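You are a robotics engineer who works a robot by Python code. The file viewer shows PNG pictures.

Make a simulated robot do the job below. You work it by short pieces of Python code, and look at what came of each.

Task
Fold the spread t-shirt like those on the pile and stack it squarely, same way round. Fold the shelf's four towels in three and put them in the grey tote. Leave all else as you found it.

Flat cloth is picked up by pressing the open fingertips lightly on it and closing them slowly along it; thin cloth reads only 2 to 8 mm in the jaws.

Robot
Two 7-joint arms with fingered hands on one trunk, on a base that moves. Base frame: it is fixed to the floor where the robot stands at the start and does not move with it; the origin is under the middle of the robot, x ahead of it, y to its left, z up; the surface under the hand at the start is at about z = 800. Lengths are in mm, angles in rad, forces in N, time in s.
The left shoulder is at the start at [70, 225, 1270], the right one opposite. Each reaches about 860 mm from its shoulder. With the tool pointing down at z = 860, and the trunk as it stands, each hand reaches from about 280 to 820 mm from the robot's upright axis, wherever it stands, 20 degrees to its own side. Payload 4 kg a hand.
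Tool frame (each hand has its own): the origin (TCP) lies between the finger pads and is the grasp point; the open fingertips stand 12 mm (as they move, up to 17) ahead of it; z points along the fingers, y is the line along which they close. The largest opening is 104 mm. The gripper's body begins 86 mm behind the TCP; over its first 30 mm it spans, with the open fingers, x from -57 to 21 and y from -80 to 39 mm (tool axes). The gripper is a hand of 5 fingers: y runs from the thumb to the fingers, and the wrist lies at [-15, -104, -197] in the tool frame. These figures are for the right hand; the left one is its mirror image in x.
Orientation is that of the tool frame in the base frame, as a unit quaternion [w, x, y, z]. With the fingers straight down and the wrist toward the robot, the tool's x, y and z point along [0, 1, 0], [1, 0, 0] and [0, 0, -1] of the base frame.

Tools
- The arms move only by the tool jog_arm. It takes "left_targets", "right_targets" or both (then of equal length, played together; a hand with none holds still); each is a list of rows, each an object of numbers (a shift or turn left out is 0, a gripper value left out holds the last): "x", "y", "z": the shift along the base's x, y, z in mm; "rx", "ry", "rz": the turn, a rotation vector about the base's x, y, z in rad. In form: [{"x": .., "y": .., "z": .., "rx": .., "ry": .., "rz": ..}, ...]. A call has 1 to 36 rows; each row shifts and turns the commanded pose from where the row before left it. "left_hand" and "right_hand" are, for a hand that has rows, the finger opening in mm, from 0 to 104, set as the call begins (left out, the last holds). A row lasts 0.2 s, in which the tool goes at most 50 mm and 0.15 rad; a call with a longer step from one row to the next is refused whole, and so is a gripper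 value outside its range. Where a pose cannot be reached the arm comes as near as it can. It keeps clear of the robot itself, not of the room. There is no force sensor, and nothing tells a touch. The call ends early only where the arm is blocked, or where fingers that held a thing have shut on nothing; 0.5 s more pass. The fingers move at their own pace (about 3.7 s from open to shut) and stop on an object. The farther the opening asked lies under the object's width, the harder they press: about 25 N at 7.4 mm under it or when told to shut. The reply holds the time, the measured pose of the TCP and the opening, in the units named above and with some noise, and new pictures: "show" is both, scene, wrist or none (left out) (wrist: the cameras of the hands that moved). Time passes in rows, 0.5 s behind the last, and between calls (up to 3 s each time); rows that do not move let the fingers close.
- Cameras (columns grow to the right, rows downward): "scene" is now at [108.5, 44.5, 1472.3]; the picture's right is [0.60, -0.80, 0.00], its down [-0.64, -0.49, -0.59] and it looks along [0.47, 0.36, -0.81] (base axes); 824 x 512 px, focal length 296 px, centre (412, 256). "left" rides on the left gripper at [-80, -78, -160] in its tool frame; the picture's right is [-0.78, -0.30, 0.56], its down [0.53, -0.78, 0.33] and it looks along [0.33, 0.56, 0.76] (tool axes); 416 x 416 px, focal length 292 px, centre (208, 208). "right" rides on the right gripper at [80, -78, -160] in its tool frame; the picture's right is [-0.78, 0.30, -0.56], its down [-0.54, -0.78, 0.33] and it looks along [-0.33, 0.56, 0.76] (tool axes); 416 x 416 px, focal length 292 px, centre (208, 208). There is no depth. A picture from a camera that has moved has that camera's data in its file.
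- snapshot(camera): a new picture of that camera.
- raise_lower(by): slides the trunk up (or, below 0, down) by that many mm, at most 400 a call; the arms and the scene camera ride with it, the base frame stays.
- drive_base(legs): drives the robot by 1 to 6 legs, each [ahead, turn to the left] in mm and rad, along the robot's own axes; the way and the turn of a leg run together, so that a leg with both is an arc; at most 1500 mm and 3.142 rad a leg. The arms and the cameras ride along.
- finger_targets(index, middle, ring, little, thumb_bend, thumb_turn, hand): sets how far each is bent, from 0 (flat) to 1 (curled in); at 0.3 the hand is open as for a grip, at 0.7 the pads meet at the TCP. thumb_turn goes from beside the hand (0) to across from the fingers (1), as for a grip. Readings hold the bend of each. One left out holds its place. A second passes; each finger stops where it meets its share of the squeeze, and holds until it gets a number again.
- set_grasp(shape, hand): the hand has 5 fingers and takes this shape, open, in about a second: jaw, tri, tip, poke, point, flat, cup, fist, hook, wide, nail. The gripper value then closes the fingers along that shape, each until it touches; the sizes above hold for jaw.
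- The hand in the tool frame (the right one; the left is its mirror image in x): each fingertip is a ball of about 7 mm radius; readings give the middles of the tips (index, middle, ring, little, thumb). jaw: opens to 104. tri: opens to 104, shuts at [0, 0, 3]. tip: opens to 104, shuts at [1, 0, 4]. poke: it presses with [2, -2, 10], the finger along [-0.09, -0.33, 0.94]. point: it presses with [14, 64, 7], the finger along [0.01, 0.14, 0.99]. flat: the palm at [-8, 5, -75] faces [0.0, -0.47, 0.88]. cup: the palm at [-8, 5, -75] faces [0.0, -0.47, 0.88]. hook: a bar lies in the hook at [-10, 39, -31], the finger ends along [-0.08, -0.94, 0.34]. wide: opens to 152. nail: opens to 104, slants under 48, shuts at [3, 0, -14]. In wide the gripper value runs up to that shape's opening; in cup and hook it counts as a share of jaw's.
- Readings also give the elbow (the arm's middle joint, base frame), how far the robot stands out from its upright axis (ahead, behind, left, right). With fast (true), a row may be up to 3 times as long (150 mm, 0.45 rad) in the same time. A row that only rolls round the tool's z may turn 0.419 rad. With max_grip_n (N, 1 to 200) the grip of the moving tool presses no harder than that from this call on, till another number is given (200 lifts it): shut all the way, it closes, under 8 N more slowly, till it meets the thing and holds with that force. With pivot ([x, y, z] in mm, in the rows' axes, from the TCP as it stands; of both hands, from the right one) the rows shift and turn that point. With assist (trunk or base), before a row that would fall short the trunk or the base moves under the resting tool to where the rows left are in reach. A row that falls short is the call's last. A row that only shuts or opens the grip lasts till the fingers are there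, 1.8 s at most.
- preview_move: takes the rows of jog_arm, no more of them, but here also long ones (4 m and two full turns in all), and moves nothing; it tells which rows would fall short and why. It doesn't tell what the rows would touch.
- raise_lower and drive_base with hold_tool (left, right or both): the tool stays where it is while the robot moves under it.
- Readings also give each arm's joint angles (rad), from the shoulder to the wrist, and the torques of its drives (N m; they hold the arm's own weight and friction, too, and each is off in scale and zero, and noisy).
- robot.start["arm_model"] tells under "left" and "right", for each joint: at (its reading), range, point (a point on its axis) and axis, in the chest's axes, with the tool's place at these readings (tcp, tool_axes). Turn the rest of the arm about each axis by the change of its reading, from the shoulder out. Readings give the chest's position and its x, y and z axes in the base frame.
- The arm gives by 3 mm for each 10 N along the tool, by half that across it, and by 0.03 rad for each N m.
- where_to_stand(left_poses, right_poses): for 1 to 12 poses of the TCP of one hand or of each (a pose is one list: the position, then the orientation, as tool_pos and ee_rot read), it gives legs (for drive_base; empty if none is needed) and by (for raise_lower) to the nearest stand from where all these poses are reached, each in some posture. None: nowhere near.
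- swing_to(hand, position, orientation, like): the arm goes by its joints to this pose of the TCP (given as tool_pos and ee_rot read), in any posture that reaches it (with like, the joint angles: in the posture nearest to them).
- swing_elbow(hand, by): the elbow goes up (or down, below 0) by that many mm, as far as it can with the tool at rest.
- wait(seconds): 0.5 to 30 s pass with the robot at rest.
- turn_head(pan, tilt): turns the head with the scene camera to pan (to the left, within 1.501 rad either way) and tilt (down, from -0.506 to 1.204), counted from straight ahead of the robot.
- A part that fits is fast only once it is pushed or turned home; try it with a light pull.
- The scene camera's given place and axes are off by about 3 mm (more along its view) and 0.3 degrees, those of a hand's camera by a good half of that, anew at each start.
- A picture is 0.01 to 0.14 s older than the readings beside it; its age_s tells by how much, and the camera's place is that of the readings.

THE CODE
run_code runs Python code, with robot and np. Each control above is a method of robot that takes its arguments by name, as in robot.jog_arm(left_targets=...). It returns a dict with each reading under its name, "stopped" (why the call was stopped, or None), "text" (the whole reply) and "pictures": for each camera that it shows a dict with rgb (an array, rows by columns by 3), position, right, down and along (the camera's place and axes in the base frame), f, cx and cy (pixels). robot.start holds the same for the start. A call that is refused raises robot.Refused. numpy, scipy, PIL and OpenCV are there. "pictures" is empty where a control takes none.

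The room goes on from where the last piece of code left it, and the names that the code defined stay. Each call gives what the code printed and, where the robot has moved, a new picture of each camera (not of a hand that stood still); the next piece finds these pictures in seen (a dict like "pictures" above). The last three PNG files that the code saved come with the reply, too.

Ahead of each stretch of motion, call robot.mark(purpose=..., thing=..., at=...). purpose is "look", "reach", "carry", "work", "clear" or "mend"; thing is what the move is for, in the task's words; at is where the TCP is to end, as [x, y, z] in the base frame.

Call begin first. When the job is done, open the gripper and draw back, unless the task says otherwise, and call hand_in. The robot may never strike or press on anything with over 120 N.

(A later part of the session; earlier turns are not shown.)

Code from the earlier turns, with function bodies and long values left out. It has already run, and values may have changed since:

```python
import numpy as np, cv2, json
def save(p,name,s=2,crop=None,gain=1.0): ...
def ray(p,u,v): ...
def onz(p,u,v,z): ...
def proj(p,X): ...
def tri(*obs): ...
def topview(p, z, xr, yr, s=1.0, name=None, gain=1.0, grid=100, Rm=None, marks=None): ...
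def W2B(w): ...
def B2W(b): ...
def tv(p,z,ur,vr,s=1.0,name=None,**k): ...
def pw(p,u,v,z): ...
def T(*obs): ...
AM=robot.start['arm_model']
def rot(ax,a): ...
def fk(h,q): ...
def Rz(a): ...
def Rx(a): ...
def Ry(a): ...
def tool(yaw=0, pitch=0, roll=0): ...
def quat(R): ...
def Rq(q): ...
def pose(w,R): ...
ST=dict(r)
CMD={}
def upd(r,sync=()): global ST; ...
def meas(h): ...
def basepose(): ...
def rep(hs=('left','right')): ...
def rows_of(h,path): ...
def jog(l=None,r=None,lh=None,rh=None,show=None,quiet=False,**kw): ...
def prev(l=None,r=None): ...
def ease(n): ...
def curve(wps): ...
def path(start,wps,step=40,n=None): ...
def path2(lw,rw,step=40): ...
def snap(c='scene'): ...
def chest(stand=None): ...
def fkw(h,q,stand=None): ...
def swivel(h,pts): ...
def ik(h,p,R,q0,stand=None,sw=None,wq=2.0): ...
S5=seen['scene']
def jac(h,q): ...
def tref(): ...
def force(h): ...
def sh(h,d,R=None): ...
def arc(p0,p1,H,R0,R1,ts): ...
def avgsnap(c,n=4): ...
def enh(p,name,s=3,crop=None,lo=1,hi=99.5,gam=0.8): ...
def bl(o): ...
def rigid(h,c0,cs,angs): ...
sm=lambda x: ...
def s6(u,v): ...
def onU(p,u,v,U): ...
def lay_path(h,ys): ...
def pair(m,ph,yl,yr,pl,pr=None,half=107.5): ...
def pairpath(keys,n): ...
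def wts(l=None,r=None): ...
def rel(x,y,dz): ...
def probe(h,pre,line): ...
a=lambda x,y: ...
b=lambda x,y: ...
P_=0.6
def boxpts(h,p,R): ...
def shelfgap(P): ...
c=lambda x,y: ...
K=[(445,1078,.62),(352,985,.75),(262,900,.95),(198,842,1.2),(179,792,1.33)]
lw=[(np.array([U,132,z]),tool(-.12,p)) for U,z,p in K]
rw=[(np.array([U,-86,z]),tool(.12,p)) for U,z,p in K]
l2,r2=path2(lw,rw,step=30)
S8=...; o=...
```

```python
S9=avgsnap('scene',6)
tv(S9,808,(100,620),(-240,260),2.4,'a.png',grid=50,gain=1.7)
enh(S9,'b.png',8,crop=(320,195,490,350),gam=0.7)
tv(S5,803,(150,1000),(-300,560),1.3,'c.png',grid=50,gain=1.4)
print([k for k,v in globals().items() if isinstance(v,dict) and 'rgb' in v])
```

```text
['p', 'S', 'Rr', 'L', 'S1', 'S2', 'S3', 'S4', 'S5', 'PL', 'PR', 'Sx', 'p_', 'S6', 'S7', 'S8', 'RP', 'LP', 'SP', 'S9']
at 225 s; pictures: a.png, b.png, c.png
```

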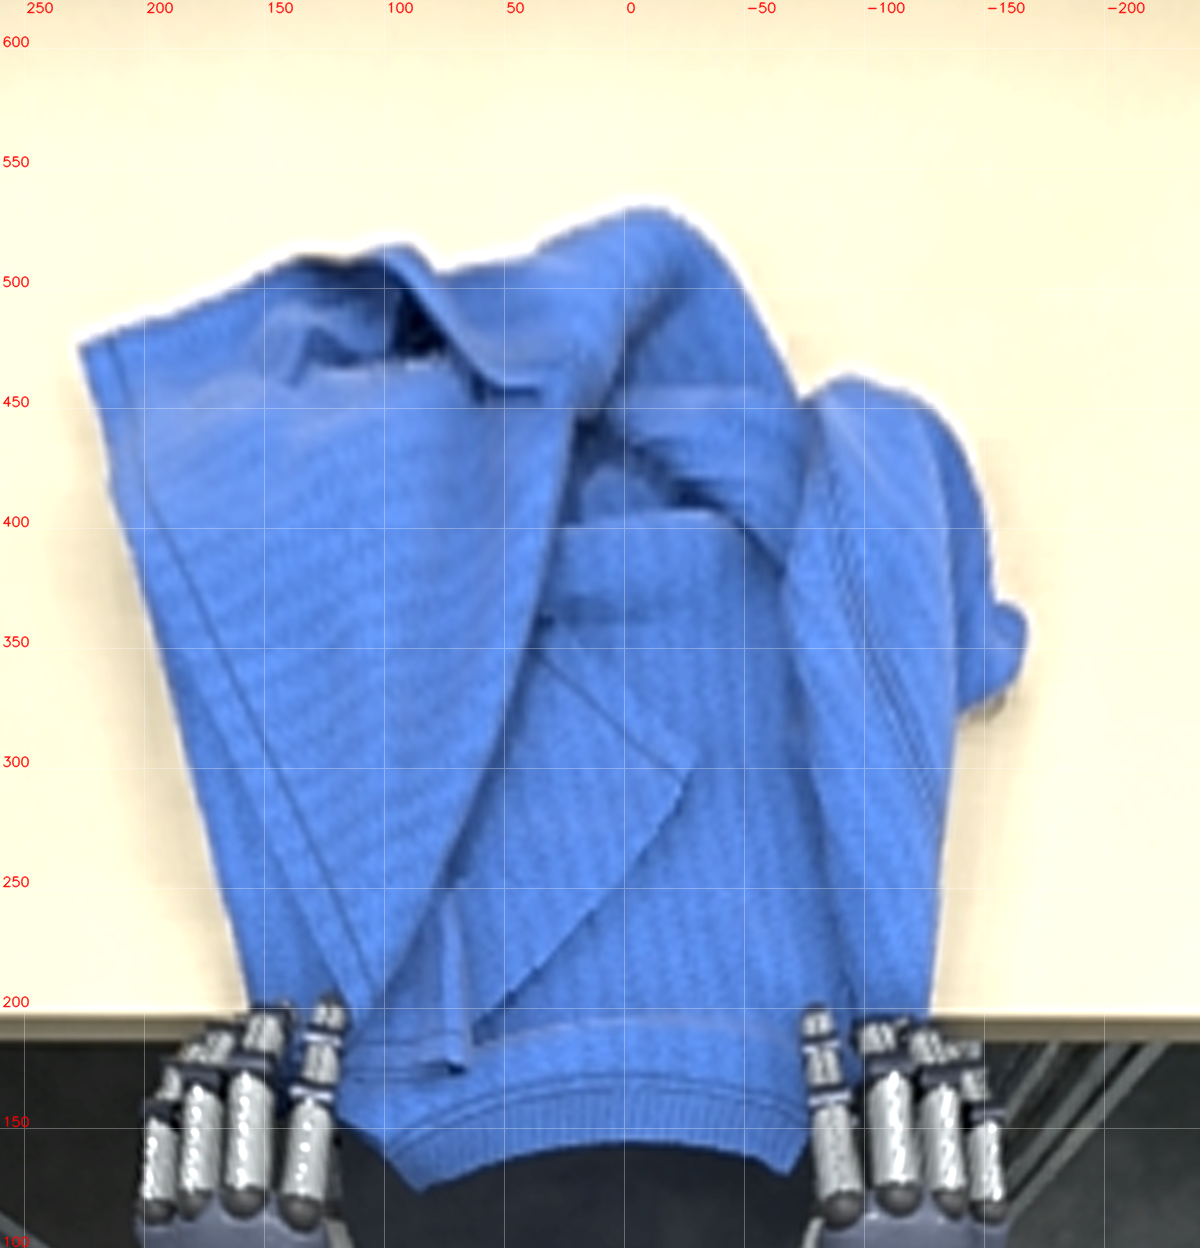

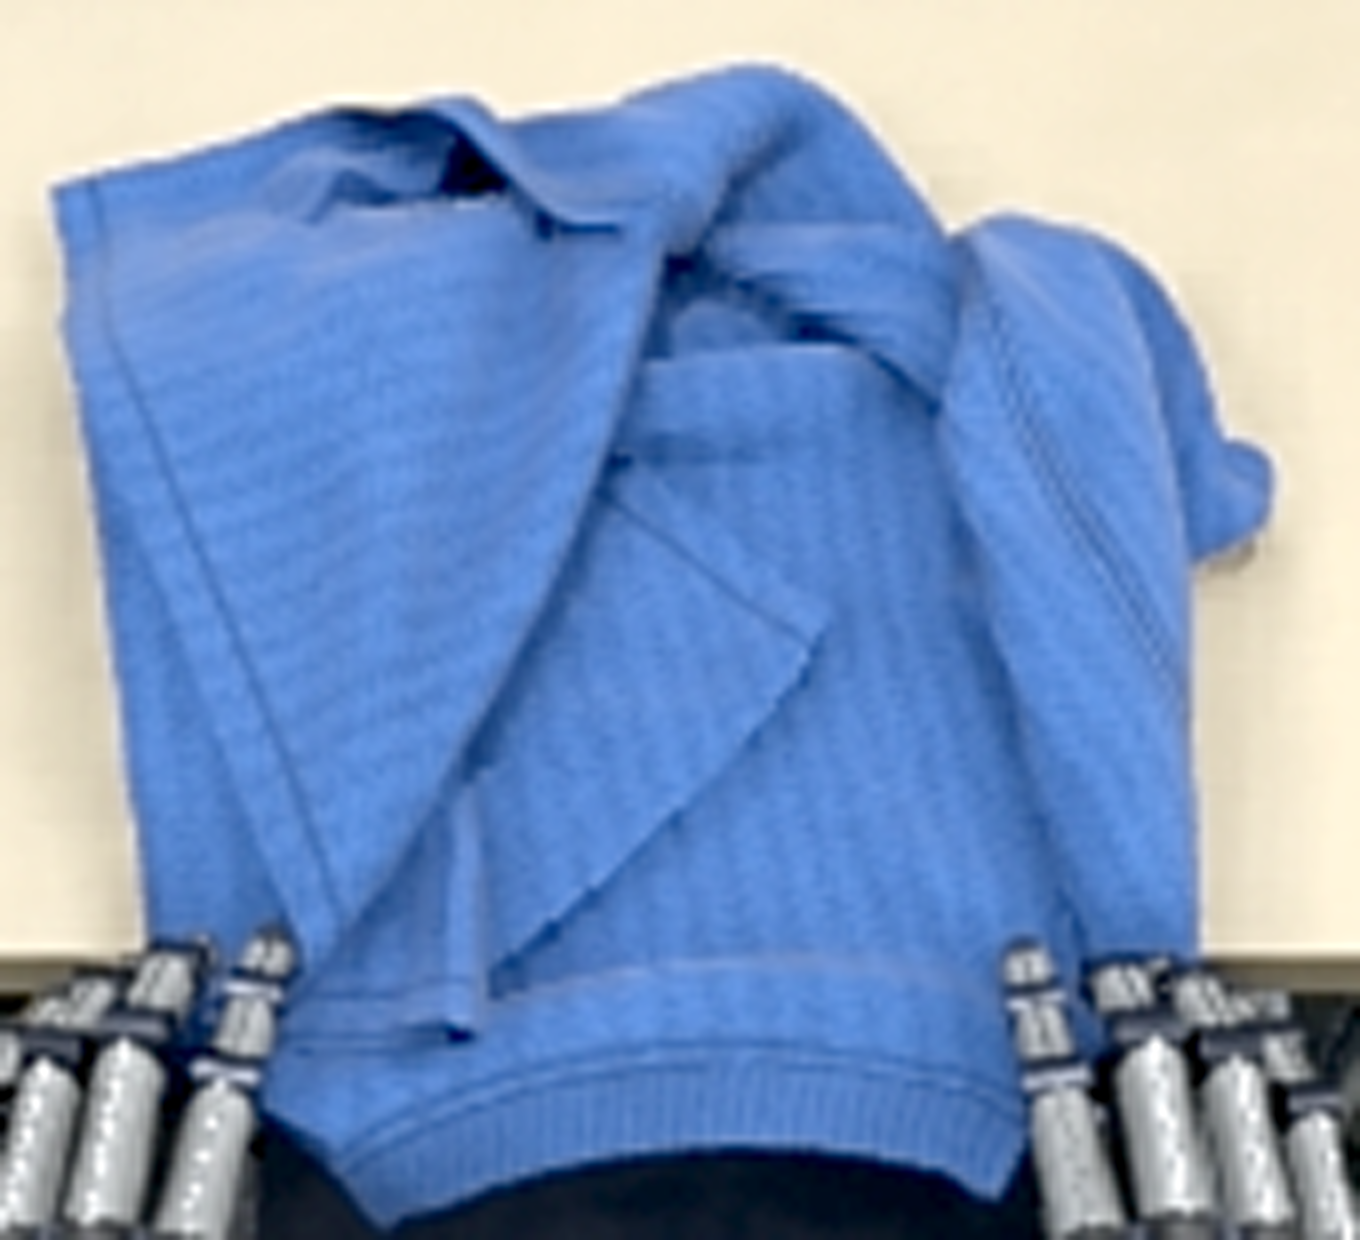

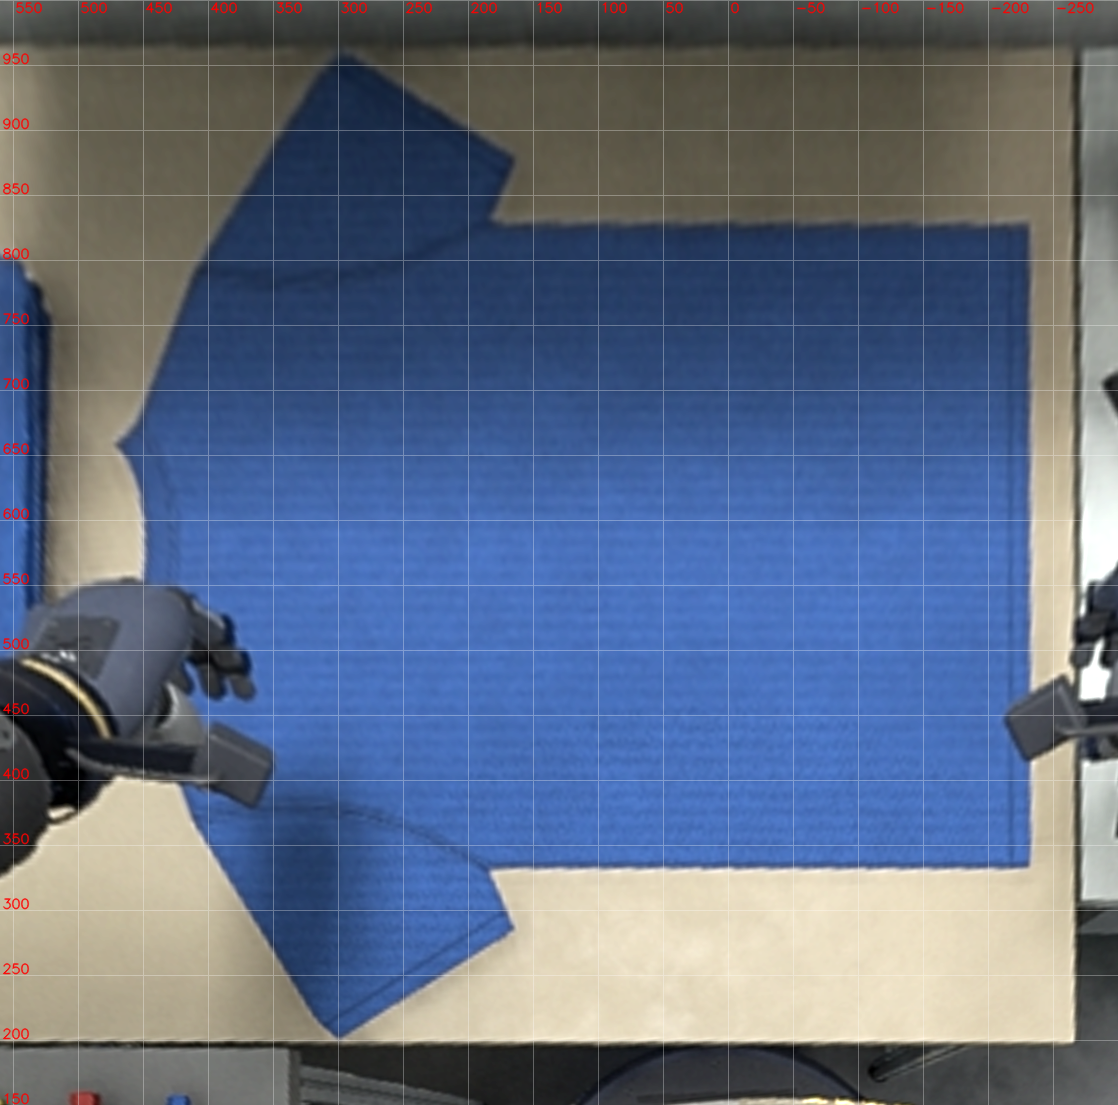

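```python
def chk(h,poses,stand,q0=None):
    q=np.array(ST[h+'_joint angles']) if q0 is None else np.array(q0)
    out=[]
    for p,R in poses:
        q,e,pts=ik(h,np.asarray(p,float),R,q,stand=stand)
        w=np.asarray(p,float)+R@np.array([15 if h=='left' else -15,-104,-197])
        out.append((round(float(e),1),round(float(np.linalg.norm(w-pts[1])))))
    return out,q.round(2)
l1=path('left',[(np.array([128,140,800.]),tool(-.12,1.3)),(np.array([135,190,880.]),tool(-.3,1.0)),(np.array([200,270,980.]),tool(-.6,.6))],n=12)
r1=path('right',[(np.array([128,-90,800.]),tool(.12,1.3)),(np.array([140,-90,880.]),tool(.2,1.0)),(np.array([280,-20,960.]),tool(.4,.4))],n=12)
o=prev(l1,r1)
for stand in[(-110,0,0,1195),(-90,0,0,1195),(-110,0,0.15,1195)]:
    print(stand,chk('right',r1[-3:]+[((465,215,900),tool(.55,0)),((465,215,812),tool(.55,0)),((350,150,1050),tool(.55,.3)),((260,100,1200),tool(.6,.7)),((260,100,1350),tool(.6,1.))],stand))
```

```text
right hand would fall short: row 8, 9, 10, 11, 12 (row 8: the arm would meet the robot's body; short by 26.0 mm and 0.105 rad; another posture of the arm reaches the last pose; with assist the robot looks for a place from which the rows are in reach)
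left fingertips at the last pose, as now bent (base frame): [[109.0, 311.0, 994.0], [108.0, 332.0, 992.0], [105.0, 349.0, 994.0], [102.0, 365.0, 1005.0], [87.0, 319.0, 998.0]]
right fingertips at the last pose, as now bent (base frame): [[279.0, 116.0, 965.0], [288.0, 96.0, 965.0], [302.0, 86.0, 969.0], [310.0, 75.0, 982.0], [273.0, 100.0, 975.0]]
(-110, 0, 0, 1195) ([(49.2, 195), (23.7, 216), (9.9, 228), (0.1, 573), (0.0, 595), (0.0, 385), (0.0, 256), (0.0, 285)], array([ 1.54, -0.03, -0.8 ,  2.35,  0.32, -1.84,  0.98]))
(-90, 0, 0, 1195) ([(63.5, 185), (39.7, 203), (26.7, 214), (0.1, 559), (0.0, 581), (0.0, 371), (0.0, 246), (0.0, 277)], array([ 1.58, -0.07, -0.8 ,  2.38,  0.32, -1.92,  1.01]))
(-110, 0, 0.15, 1195) ([(80.5, 171), (58.0, 187), (45.6, 198), (0.1, 541), (0.0, 563), (0.0, 353), (9.1, 229), (0.0, 263)], array([ 1.66,  0.14, -0.82,  2.42,  0.42, -1.94,  1.11]))
at 225 s; pictures: scene
```

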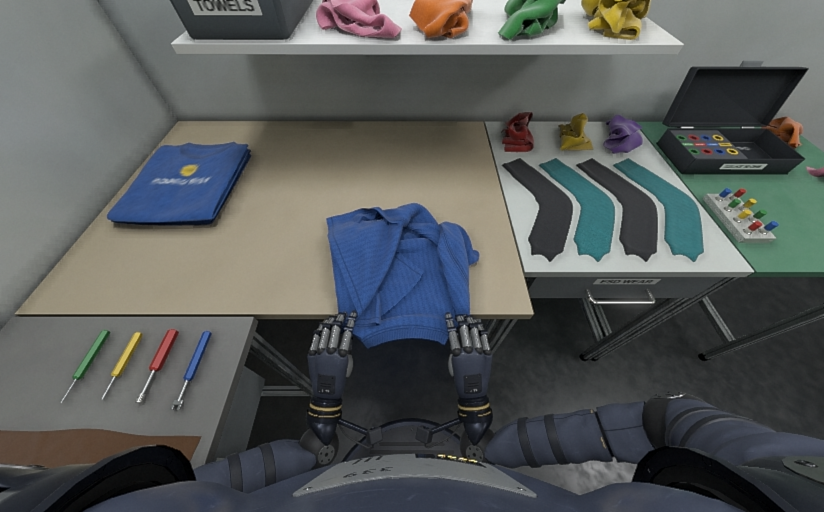

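```python
l1=path('left',[(np.array([130,140,800.]),tool(-.12,1.33)),(np.array([150,170,865.]),tool(-.25,1.25)),(np.array([235,290,950.]),tool(-.6,.9))],n=13)
r1=path('right',[(np.array([130,-90,800.]),tool(.12,1.33)),(np.array([160,-88,862.]),tool(.15,1.28)),(np.array([280,-30,905.]),tool(.35,.9)),(np.array([385,130,925.]),tool(.55,.3))],n=13)
print(max(np.linalg.norm(r1[i+1][0]-r1[i][0]) for i in range(12)))
l1=path('left',[(np.array([130,140,800.]),tool(-.12,1.33)),(np.array([150,170,865.]),tool(-.25,1.25)),(np.array([235,330,950.]),tool(-.6,.9))],n=17)
r1=path('right',[(np.array([130,-90,800.]),tool(.12,1.33)),(np.array([160,-88,862.]),tool(.15,1.28)),(np.array([280,-30,905.]),tool(.35,.9)),(np.array([385,130,925.]),tool(.55,.3))],n=17)
o=prev(l1,r1)
if 'every row' in o['text']:
    robot.mark(purpose='clear',thing='t-shirt',at=list(W2B([130,140,800])))
    o=jog([sh('left',[0,0,6])]*3,[sh('right',[0,0,6])]*3,lh=60,rh=60)
    for h in ('right','left'): print(h,ST[h+'_bend'],ST[h+'_fingertips'])
    S9=snap('scene');enh(S9,'a.png',5,crop=(280,150,540,400),gam=0.7)
```

```text
46.51186986449308
left hand would fall short: row 17 (row 17: joint 7 at its end (1 is at the shoulder); short by 7.0 mm and 0.017 rad; another posture of the arm reaches the last pose; with assist the robot looks for a place from which the rows are in reach)
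left fingertips at the last pose, as now bent (base frame): [[113.0, 381.0, 973.0], [112.0, 402.0, 969.0], [108.0, 419.0, 970.0], [103.0, 436.0, 978.0], [91.0, 389.0, 970.0]]
right fingertips at the last pose, as now bent (base frame): [[313.0, 296.0, 927.0], [325.0, 279.0, 928.0], [340.0, 271.0, 932.0], [351.0, 262.0, 945.0], [310.0, 281.0, 939.0]]
at 225 s; pictures: scene
```

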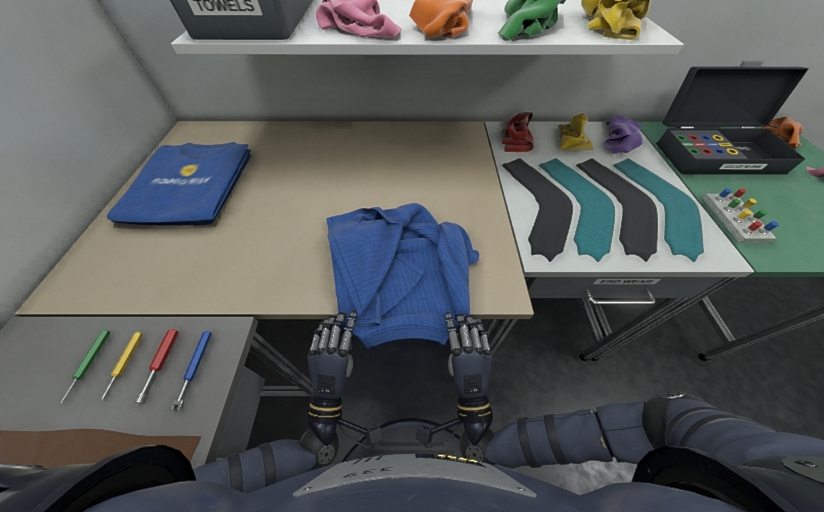

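```python
print(np.round(AM['left']['range'],2),np.round(AM['right']['range'],2))
for end in [((260,330,950),(-.3,.9)),((280,330,980),(-.4,.8)),((240,330,960),(-.4,1.1))]:
    l1=path('left',[(np.array([130,140,800.]),tool(-.12,1.33)),(np.array([160,170,865.]),tool(-.2,1.28)),(np.array(end[0],float),tool(*end[1]))],n=17)
    o=prev(l1,r1)
```

```text
[[-1.15  2.97]
 [-0.4   2.57]
 [-2.57  2.57]
 [ 0.03  2.51]
 [-2.86  2.86]
 [-2.01  2.01]
 [-3.    3.  ]] [[-1.15  2.97]
 [-0.4   2.57]
 [-2.57  2.57]
 [ 0.03  2.51]
 [-2.86  2.86]
 [-2.01  2.01]
 [-3.    3.  ]]
every row is in reach
left fingertips at the last pose, as now bent (base frame): [[139.0, 398.0, 973.0], [132.0, 419.0, 969.0], [123.0, 434.0, 970.0], [113.0, 448.0, 978.0], [115.0, 400.0, 970.0]]
right fingertips at the last pose, as now bent (base frame): [[313.0, 296.0, 927.0], [325.0, 279.0, 928.0], [340.0, 271.0, 932.0], [351.0, 262.0, 945.0], [310.0, 281.0, 939.0]]
every row is in reach
left fingertips at the last pose, as now bent (base frame): [[159.0, 403.0, 1001.0], [154.0, 424.0, 997.0], [147.0, 440.0, 998.0], [139.0, 455.0, 1007.0], [135.0, 407.0, 1000.0]]
right fingertips at the last pose, as now bent (base frame): [[313.0, 296.0, 927.0], [325.0, 279.0, 928.0], [340.0, 271.0, 932.0], [351.0, 262.0, 945.0], [310.0, 281.0, 939.0]]
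every row is in reach
left fingertips at the last pose, as now bent (base frame): [[114.0, 388.0, 988.0], [111.0, 409.0, 983.0], [104.0, 425.0, 982.0], [93.0, 440.0, 989.0], [92.0, 392.0, 980.0]]
right fingertips at the last pose, as now bent (base frame): [[313.0, 296.0, 927.0], [325.0, 279.0, 928.0], [340.0, 271.0, 932.0], [351.0, 262.0, 945.0], [310.0, 281.0, 939.0]]
at 225 s; pictures: scene
```

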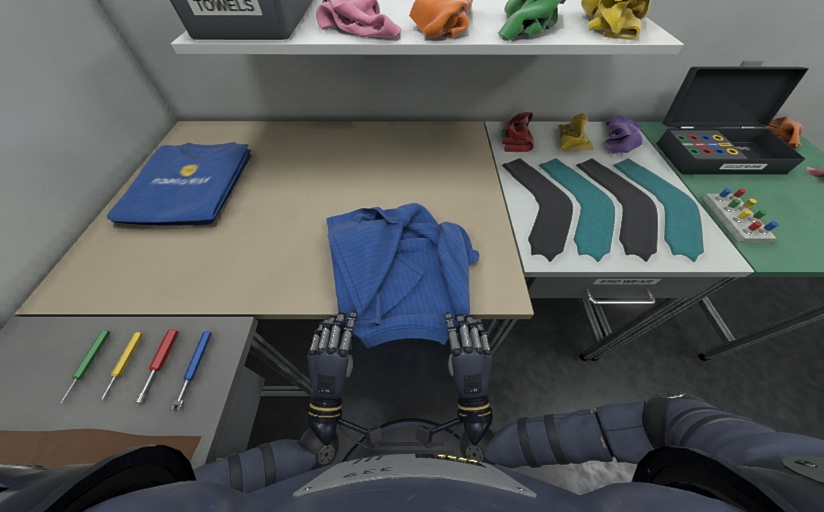

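```python
st0l=(CMD['left'][0]+[0,0,10],CMD['left'][1]);st0r=(CMD['right'][0]+[0,0,10],CMD['right'][1])
l1=path(st0l,[(np.array([122,142,806.]),tool(-.12,1.33)),(np.array([135,165,868.]),tool(-.2,1.33)),(np.array([270,330,965.]),tool(-.35,.85))],n=18)
r1=path(st0r,[(np.array([122,-94,806.]),tool(.12,1.33)),(np.array([140,-92,868.]),tool(.15,1.33)),(np.array([280,-30,905.]),tool(.35,.9)),(np.array([385,130,925.]),tool(.55,.3))],n=18)
o=prev([st0l]*2+l1,[st0r]*2+r1)
if 'every row' in o['text']:
    robot.mark(purpose='clear',thing='t-shirt',at=list(W2B([122,142,806])))
    o=jog([sh('left',[0,0,5])]+[st0l]*3,[sh('right',[0,0,5])]+[st0r]*3,lh=60,rh=60)
    for h in ('right','left'): print(h,ST[h+'_bend'],ST[h+'_fingertips'])
    if not o['stopped'] and min(ST['left_grip_width'],ST['right_grip_width'])>25:
        robot.mark(purpose='mend',thing='t-shirt hem corner',at=list(W2B([385,130,925])))
        o=jog(l1,r1)
    S9=snap('scene');enh(S9,'a.png',5,crop=(280,150,540,400),gam=0.7)
```

```text
every row is in reach
left fingertips at the last pose, as now bent (base frame): [[149.0, 401.0, 987.0], [143.0, 422.0, 983.0], [135.0, 437.0, 984.0], [126.0, 452.0, 993.0], [126.0, 404.0, 985.0]]
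right fingertips at the last pose, as now bent (base frame): [[313.0, 297.0, 927.0], [325.0, 279.0, 927.0], [340.0, 271.0, 931.0], [351.0, 262.0, 945.0], [310.0, 281.0, 939.0]]
t 226.1 stop None base [-192.74   -0.78   -0.  ] chest z 1195.4
  left [178.1 131.5 803. ] err [-0.9 -0.5  1. ] [-0.002  0.003  0.002] w 60.2 elb [-146.  406.  921.] q [-0.12  0.64 -1.14  1.68 -2.04 -1.35  2.28] tq [ 1.4  4.   1.7  5.8 -0.7 -0.6 -0. ]
  right [178.5 -86.8 802. ] err [-0.5 -0.8  0. ] [ 0.003  0.004 -0.001] w 60.3 elb [ -22. -385.  922.] q [ 0.37  0.56 -1.81  1.64 -1.67 -1.73  2.09] tq [ 5.   1.2  3.   3.4 -0.8 -0.6 -0. ]
right [0.47, 0.47, 0.47, 0.47, 0.47, 0.99] [[6.0, 36.4, 3.6], [-10.6, 36.5, 4.2], [-28.1, 38.2, 1.1], [-43.0, 40.4, -11.7], [-0.2, -37.9, 2.9]]
left [0.47, 0.47, 0.47, 0.47, 0.47, 1.0] [[-6.7, 36.9, 4.0], [10.6, 37.2, 4.3], [27.4, 38.1, 0.2], [42.8, 38.6, -12.2], [0.1, -38.5, 3.9]]
t 230.1 stop None base [-192.74   -0.78   -0.  ] chest z 1194.5
  left [269.7 329.8 965.2] err [-0.3 -0.2  0.2] [-0.     0.     0.004] w 60.0 elb [-108.  551. 1233.] q [-0.01  1.73 -0.81  2.2  -1.42 -0.75  2.74] tq [ 5.2 11.7  5.6  1.8 -0.2 -1.1 -0. ]
  right [384.3 129.8 925.5] err [-0.7 -0.2  0.5] [-0.002  0.001 -0.001] w 60.5 elb [ 184. -267. 1076.] q [ 1.19  0.18 -1.46  1.6   0.42 -1.03  1.05] tq [12.2 -1.1  8.2  2.  -0.7  0.7 -0. ]
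at 230 s; pictures: scene, right, left, a.png
```

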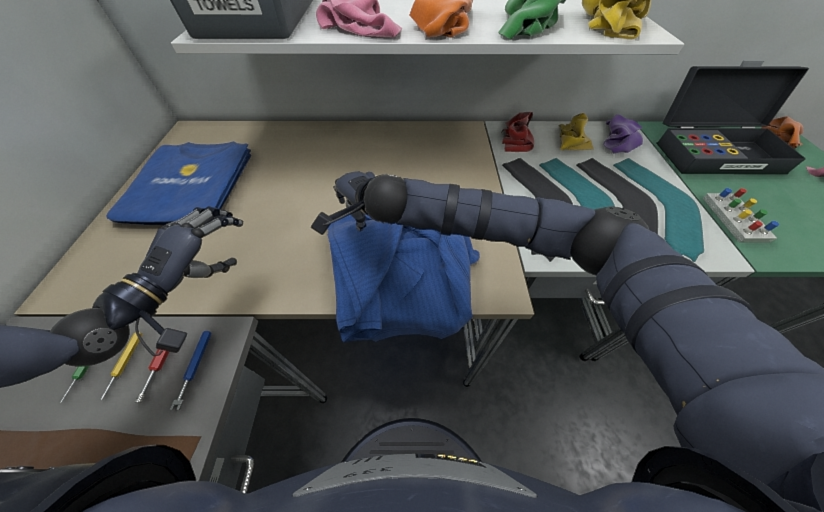

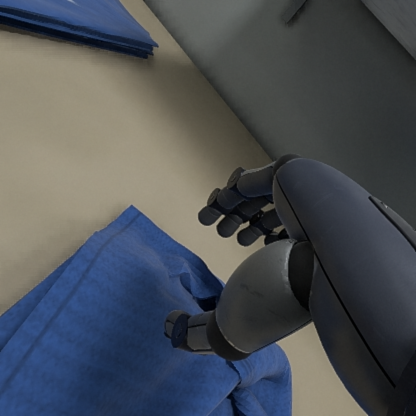

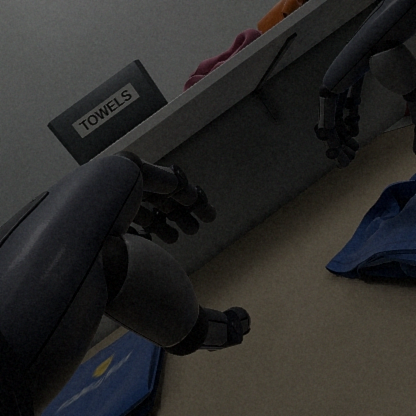

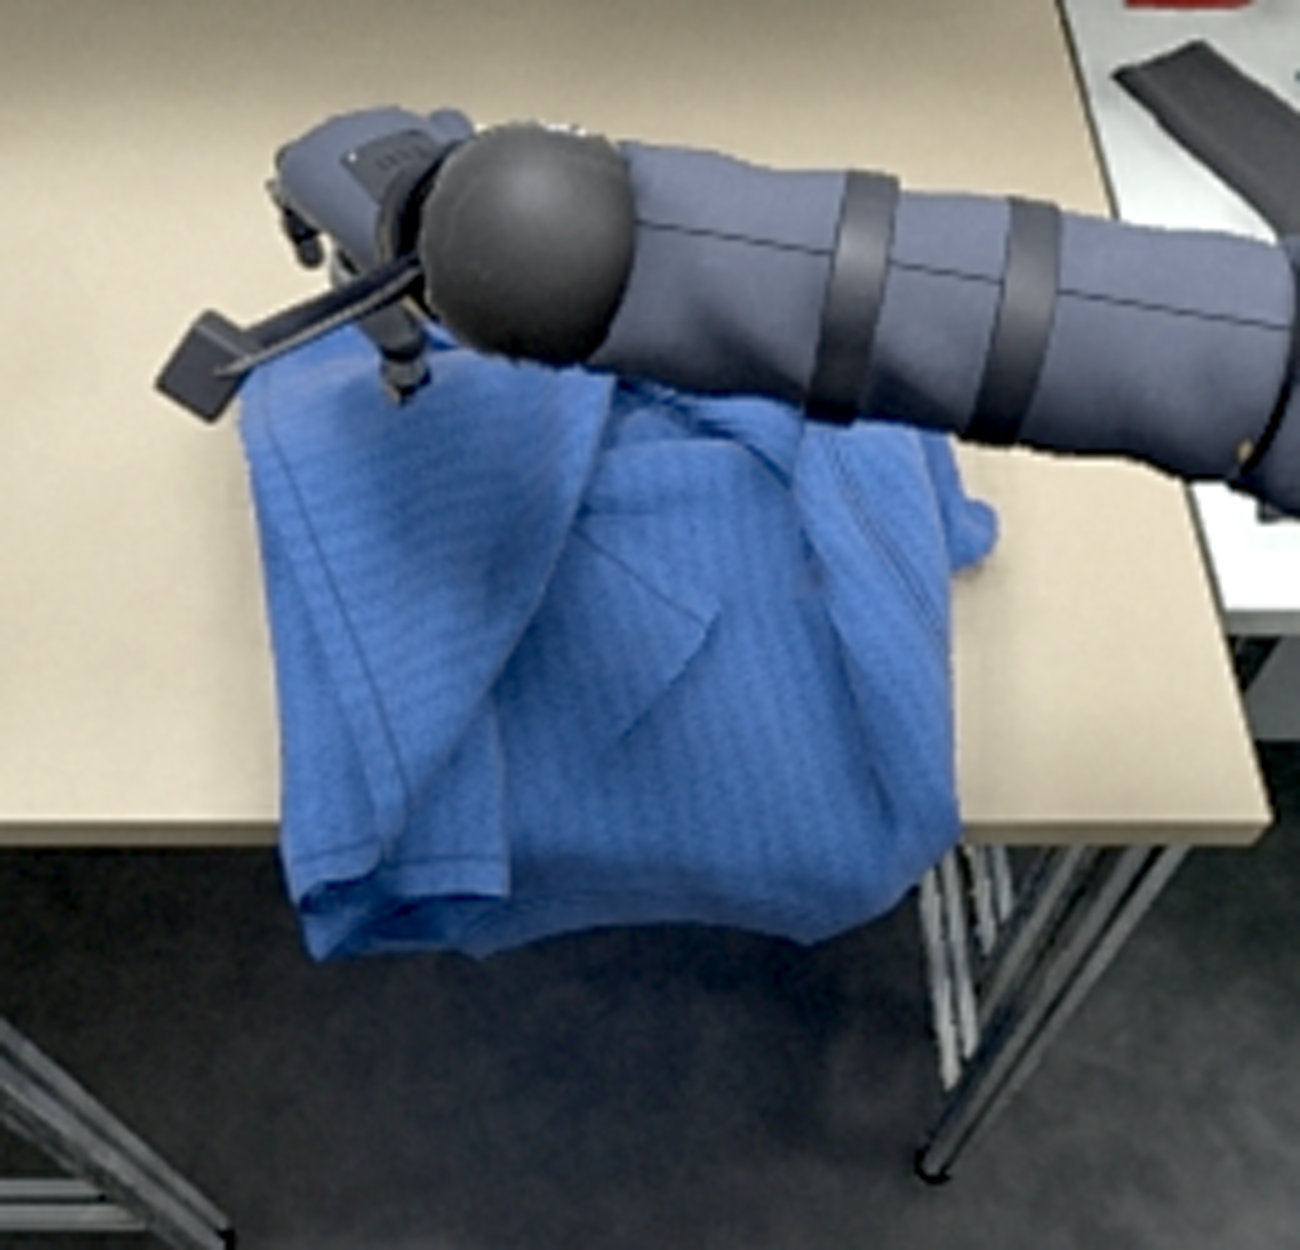

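```python
RP=avgsnap('right',3);enh(RP,'a.png',5,crop=(40,170,260,360),gam=0.7)
LP=avgsnap('left',8);enh(LP,'b.png',8,crop=(300,160,416,300),gam=0.7)
S10=avgsnap('scene',5);enh(S10,'c.png',10,crop=(325,290,425,355),gam=0.6,hi=80)
print(T((RP,132,205),(LP,326,267)))
print(T((RP,132,205),(S8,280+234/5,150+343/5)))
```

```text
(array([470.2, 227.4, 815.4]), [0.9, 0.9])
(array([502. , 238.6, 780. ]), [1.4, 1.4])
at 230 s; pictures: a.png, b.png, c.png
```

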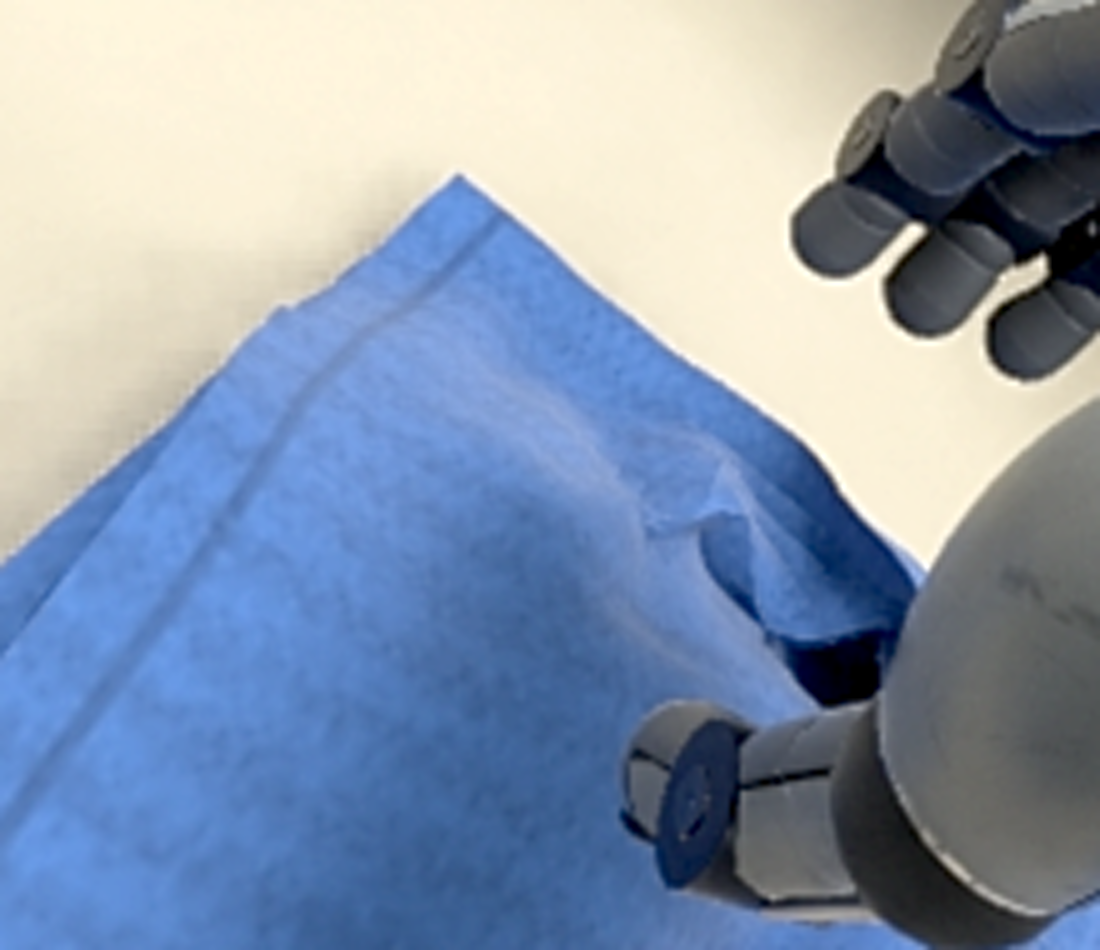

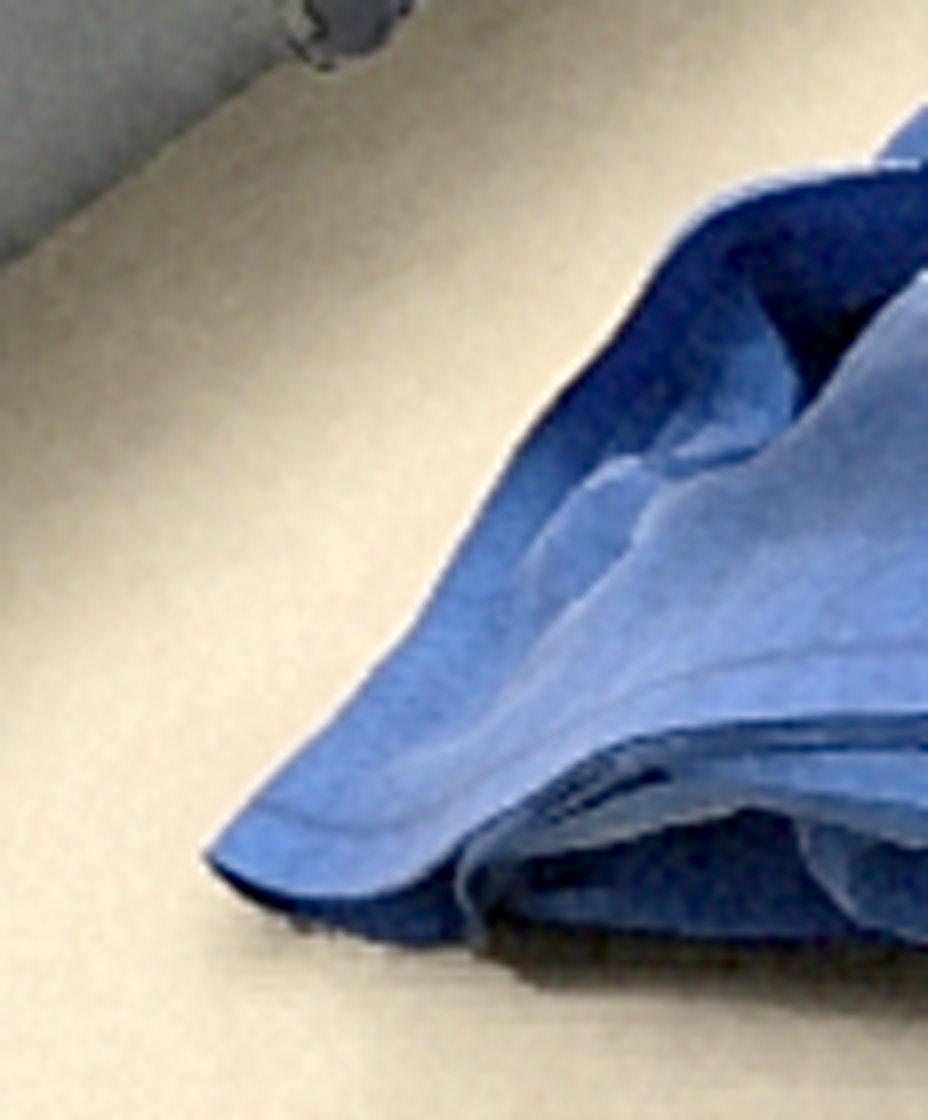

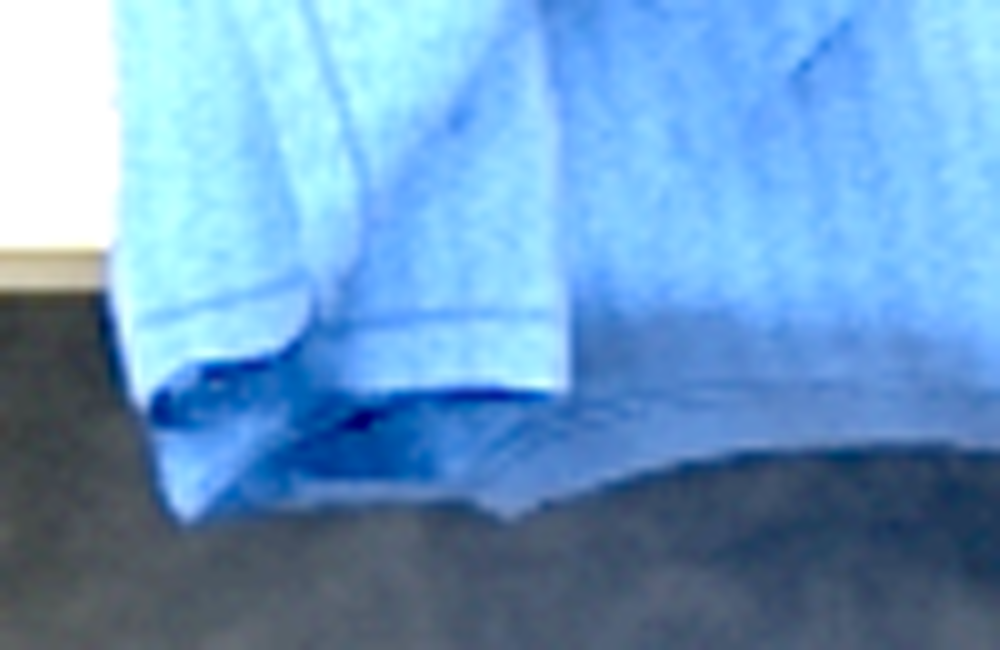

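```python
print('tail fold corner',T((RP,40+282/5,170+308/5),(LP,300+462/8,160+880/8)))
for z in (795,803,810): print(pw(S10,325+570/10,290+392/10,z),pw(S10,325+340/10,290+392/10,z))
robot.mark(purpose='mend',thing='t-shirt hem corners',at=list(W2B([476,206,811])))
o=robot.drive_base(legs=[[0,0.17]]);upd(o,('left','right'));rep()
l1=path('left',[(np.array([150,230,895.]),tool(-.15,1.2)),(np.array([122,115,835.]),tool(-.05,1.33)),(np.array([128,82,815.]),tool(0,1.33))],n=12)
r1=path('right',[(np.array([476,206,850.]),tool(.4,0))],n=12)
o=prev(l1,r1+[(np.array([476,206,811.]),tool(.4,0))])
```

```text
tail fold corner (array([407.5, 212.5, 820.9]), [1.1, 1.1])
[168.9  61.4 795. ] [169.  110.2 795. ]
[165.7  60.5 803. ] [165.8 108.7 803. ]
[162.9  59.8 810. ] [163.  107.4 810. ]
t 231.5 stop None base [-1.8735e+02 -1.6400e+00  1.6000e-01] chest z 1194.5
  left [208.2 403.1 965.5] err [0. 0. 0.] [0. 0. 0.] w 60.0 elb [-201.  557. 1233.] q [-0.01  1.73 -0.81  2.2  -1.42 -0.75  2.73] tq [ 4.6 11.8  4.8  1.7 -0.4 -1.2  0.1]
  right [354.7 224.9 925.1] err [0. 0. 0.] [0. 0. 0.] w 60.5 elb [ 223. -202. 1075.] q [ 1.19  0.18 -1.46  1.6   0.42 -1.02  1.04] tq [12.5 -1.3  7.9  1.9 -0.6  0.6 -0. ]
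every row is in reach
left fingertips at the last pose, as now bent (base frame): [[100.0, 124.0, 850.0], [94.0, 140.0, 850.0], [84.0, 154.0, 852.0], [68.0, 163.0, 856.0], [81.0, 122.0, 777.0]]
right fingertips at the last pose, as now bent (base frame): [[380.0, 405.0, 807.0], [393.0, 393.0, 807.0], [405.0, 382.0, 810.0], [418.0, 373.0, 823.0], [332.0, 347.0, 808.0]]
at 232 s; pictures: scene, right, left
```

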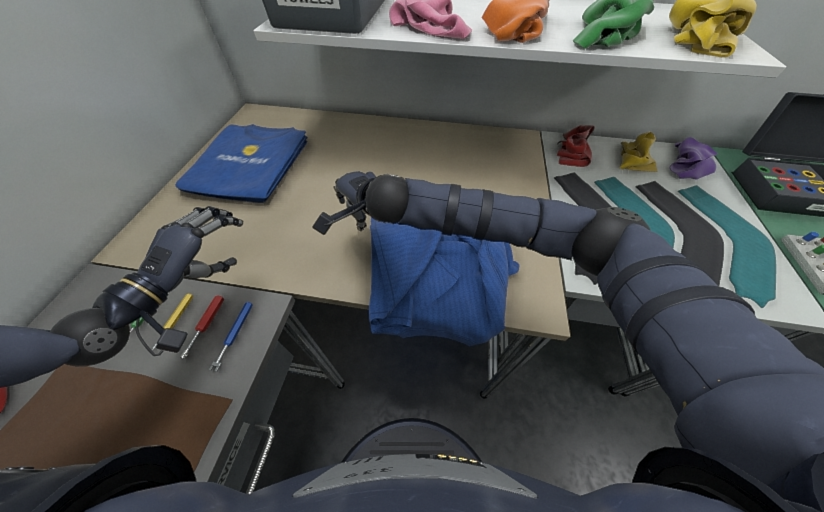

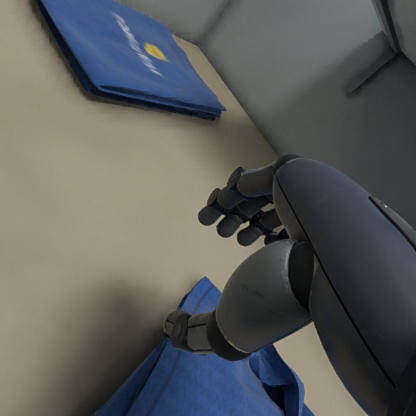

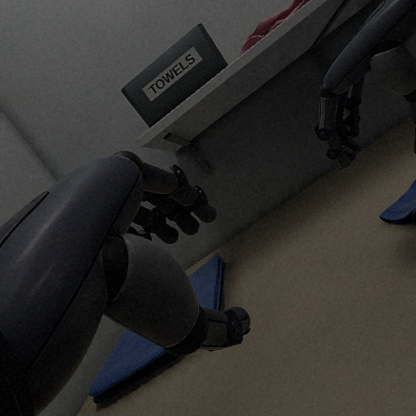

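```python
o=jog(l1,r1,lh=30,rh=36)
RP=avgsnap('right',3);enh(RP,'a.png',4,crop=(80,140,330,360),gam=0.7)
LP=avgsnap('left',8);enh(LP,'b.png',4,crop=(130,120,416,360),gam=0.5,hi=75)
S10=avgsnap('scene',5);enh(S10,'c.png',8,crop=(350,290,480,400),gam=0.6,hi=98)
```

```text
t 234.5 stop None base [-1.8735e+02 -1.6400e+00  1.6000e-01] chest z 1194.7
  left [128.3  81.  815.5] err [ 0.3 -1.   0.5] [ 0.003  0.001 -0.003] w 31.0 elb [-226.  344.  891.] q [-0.17  0.43 -1.19  1.67 -2.16 -1.28  2.13] tq [ 0.   0.8  0.2  6.7 -0.8 -0.5 -0. ]
  right [475.8 205.6 850.4] err [-0.2 -0.4  0.4] [ 0.004 -0.004  0.006] w 35.0 elb [ 211. -103. 1097.] q [ 1.26 -0.12 -1.48  0.74  0.81 -0.93  0.81] tq [14.2 -1.6  5.2  1.8 -0.5  0.6 -0. ]
at 234 s; pictures: scene, right, left, a.png, b.png, c.png
```

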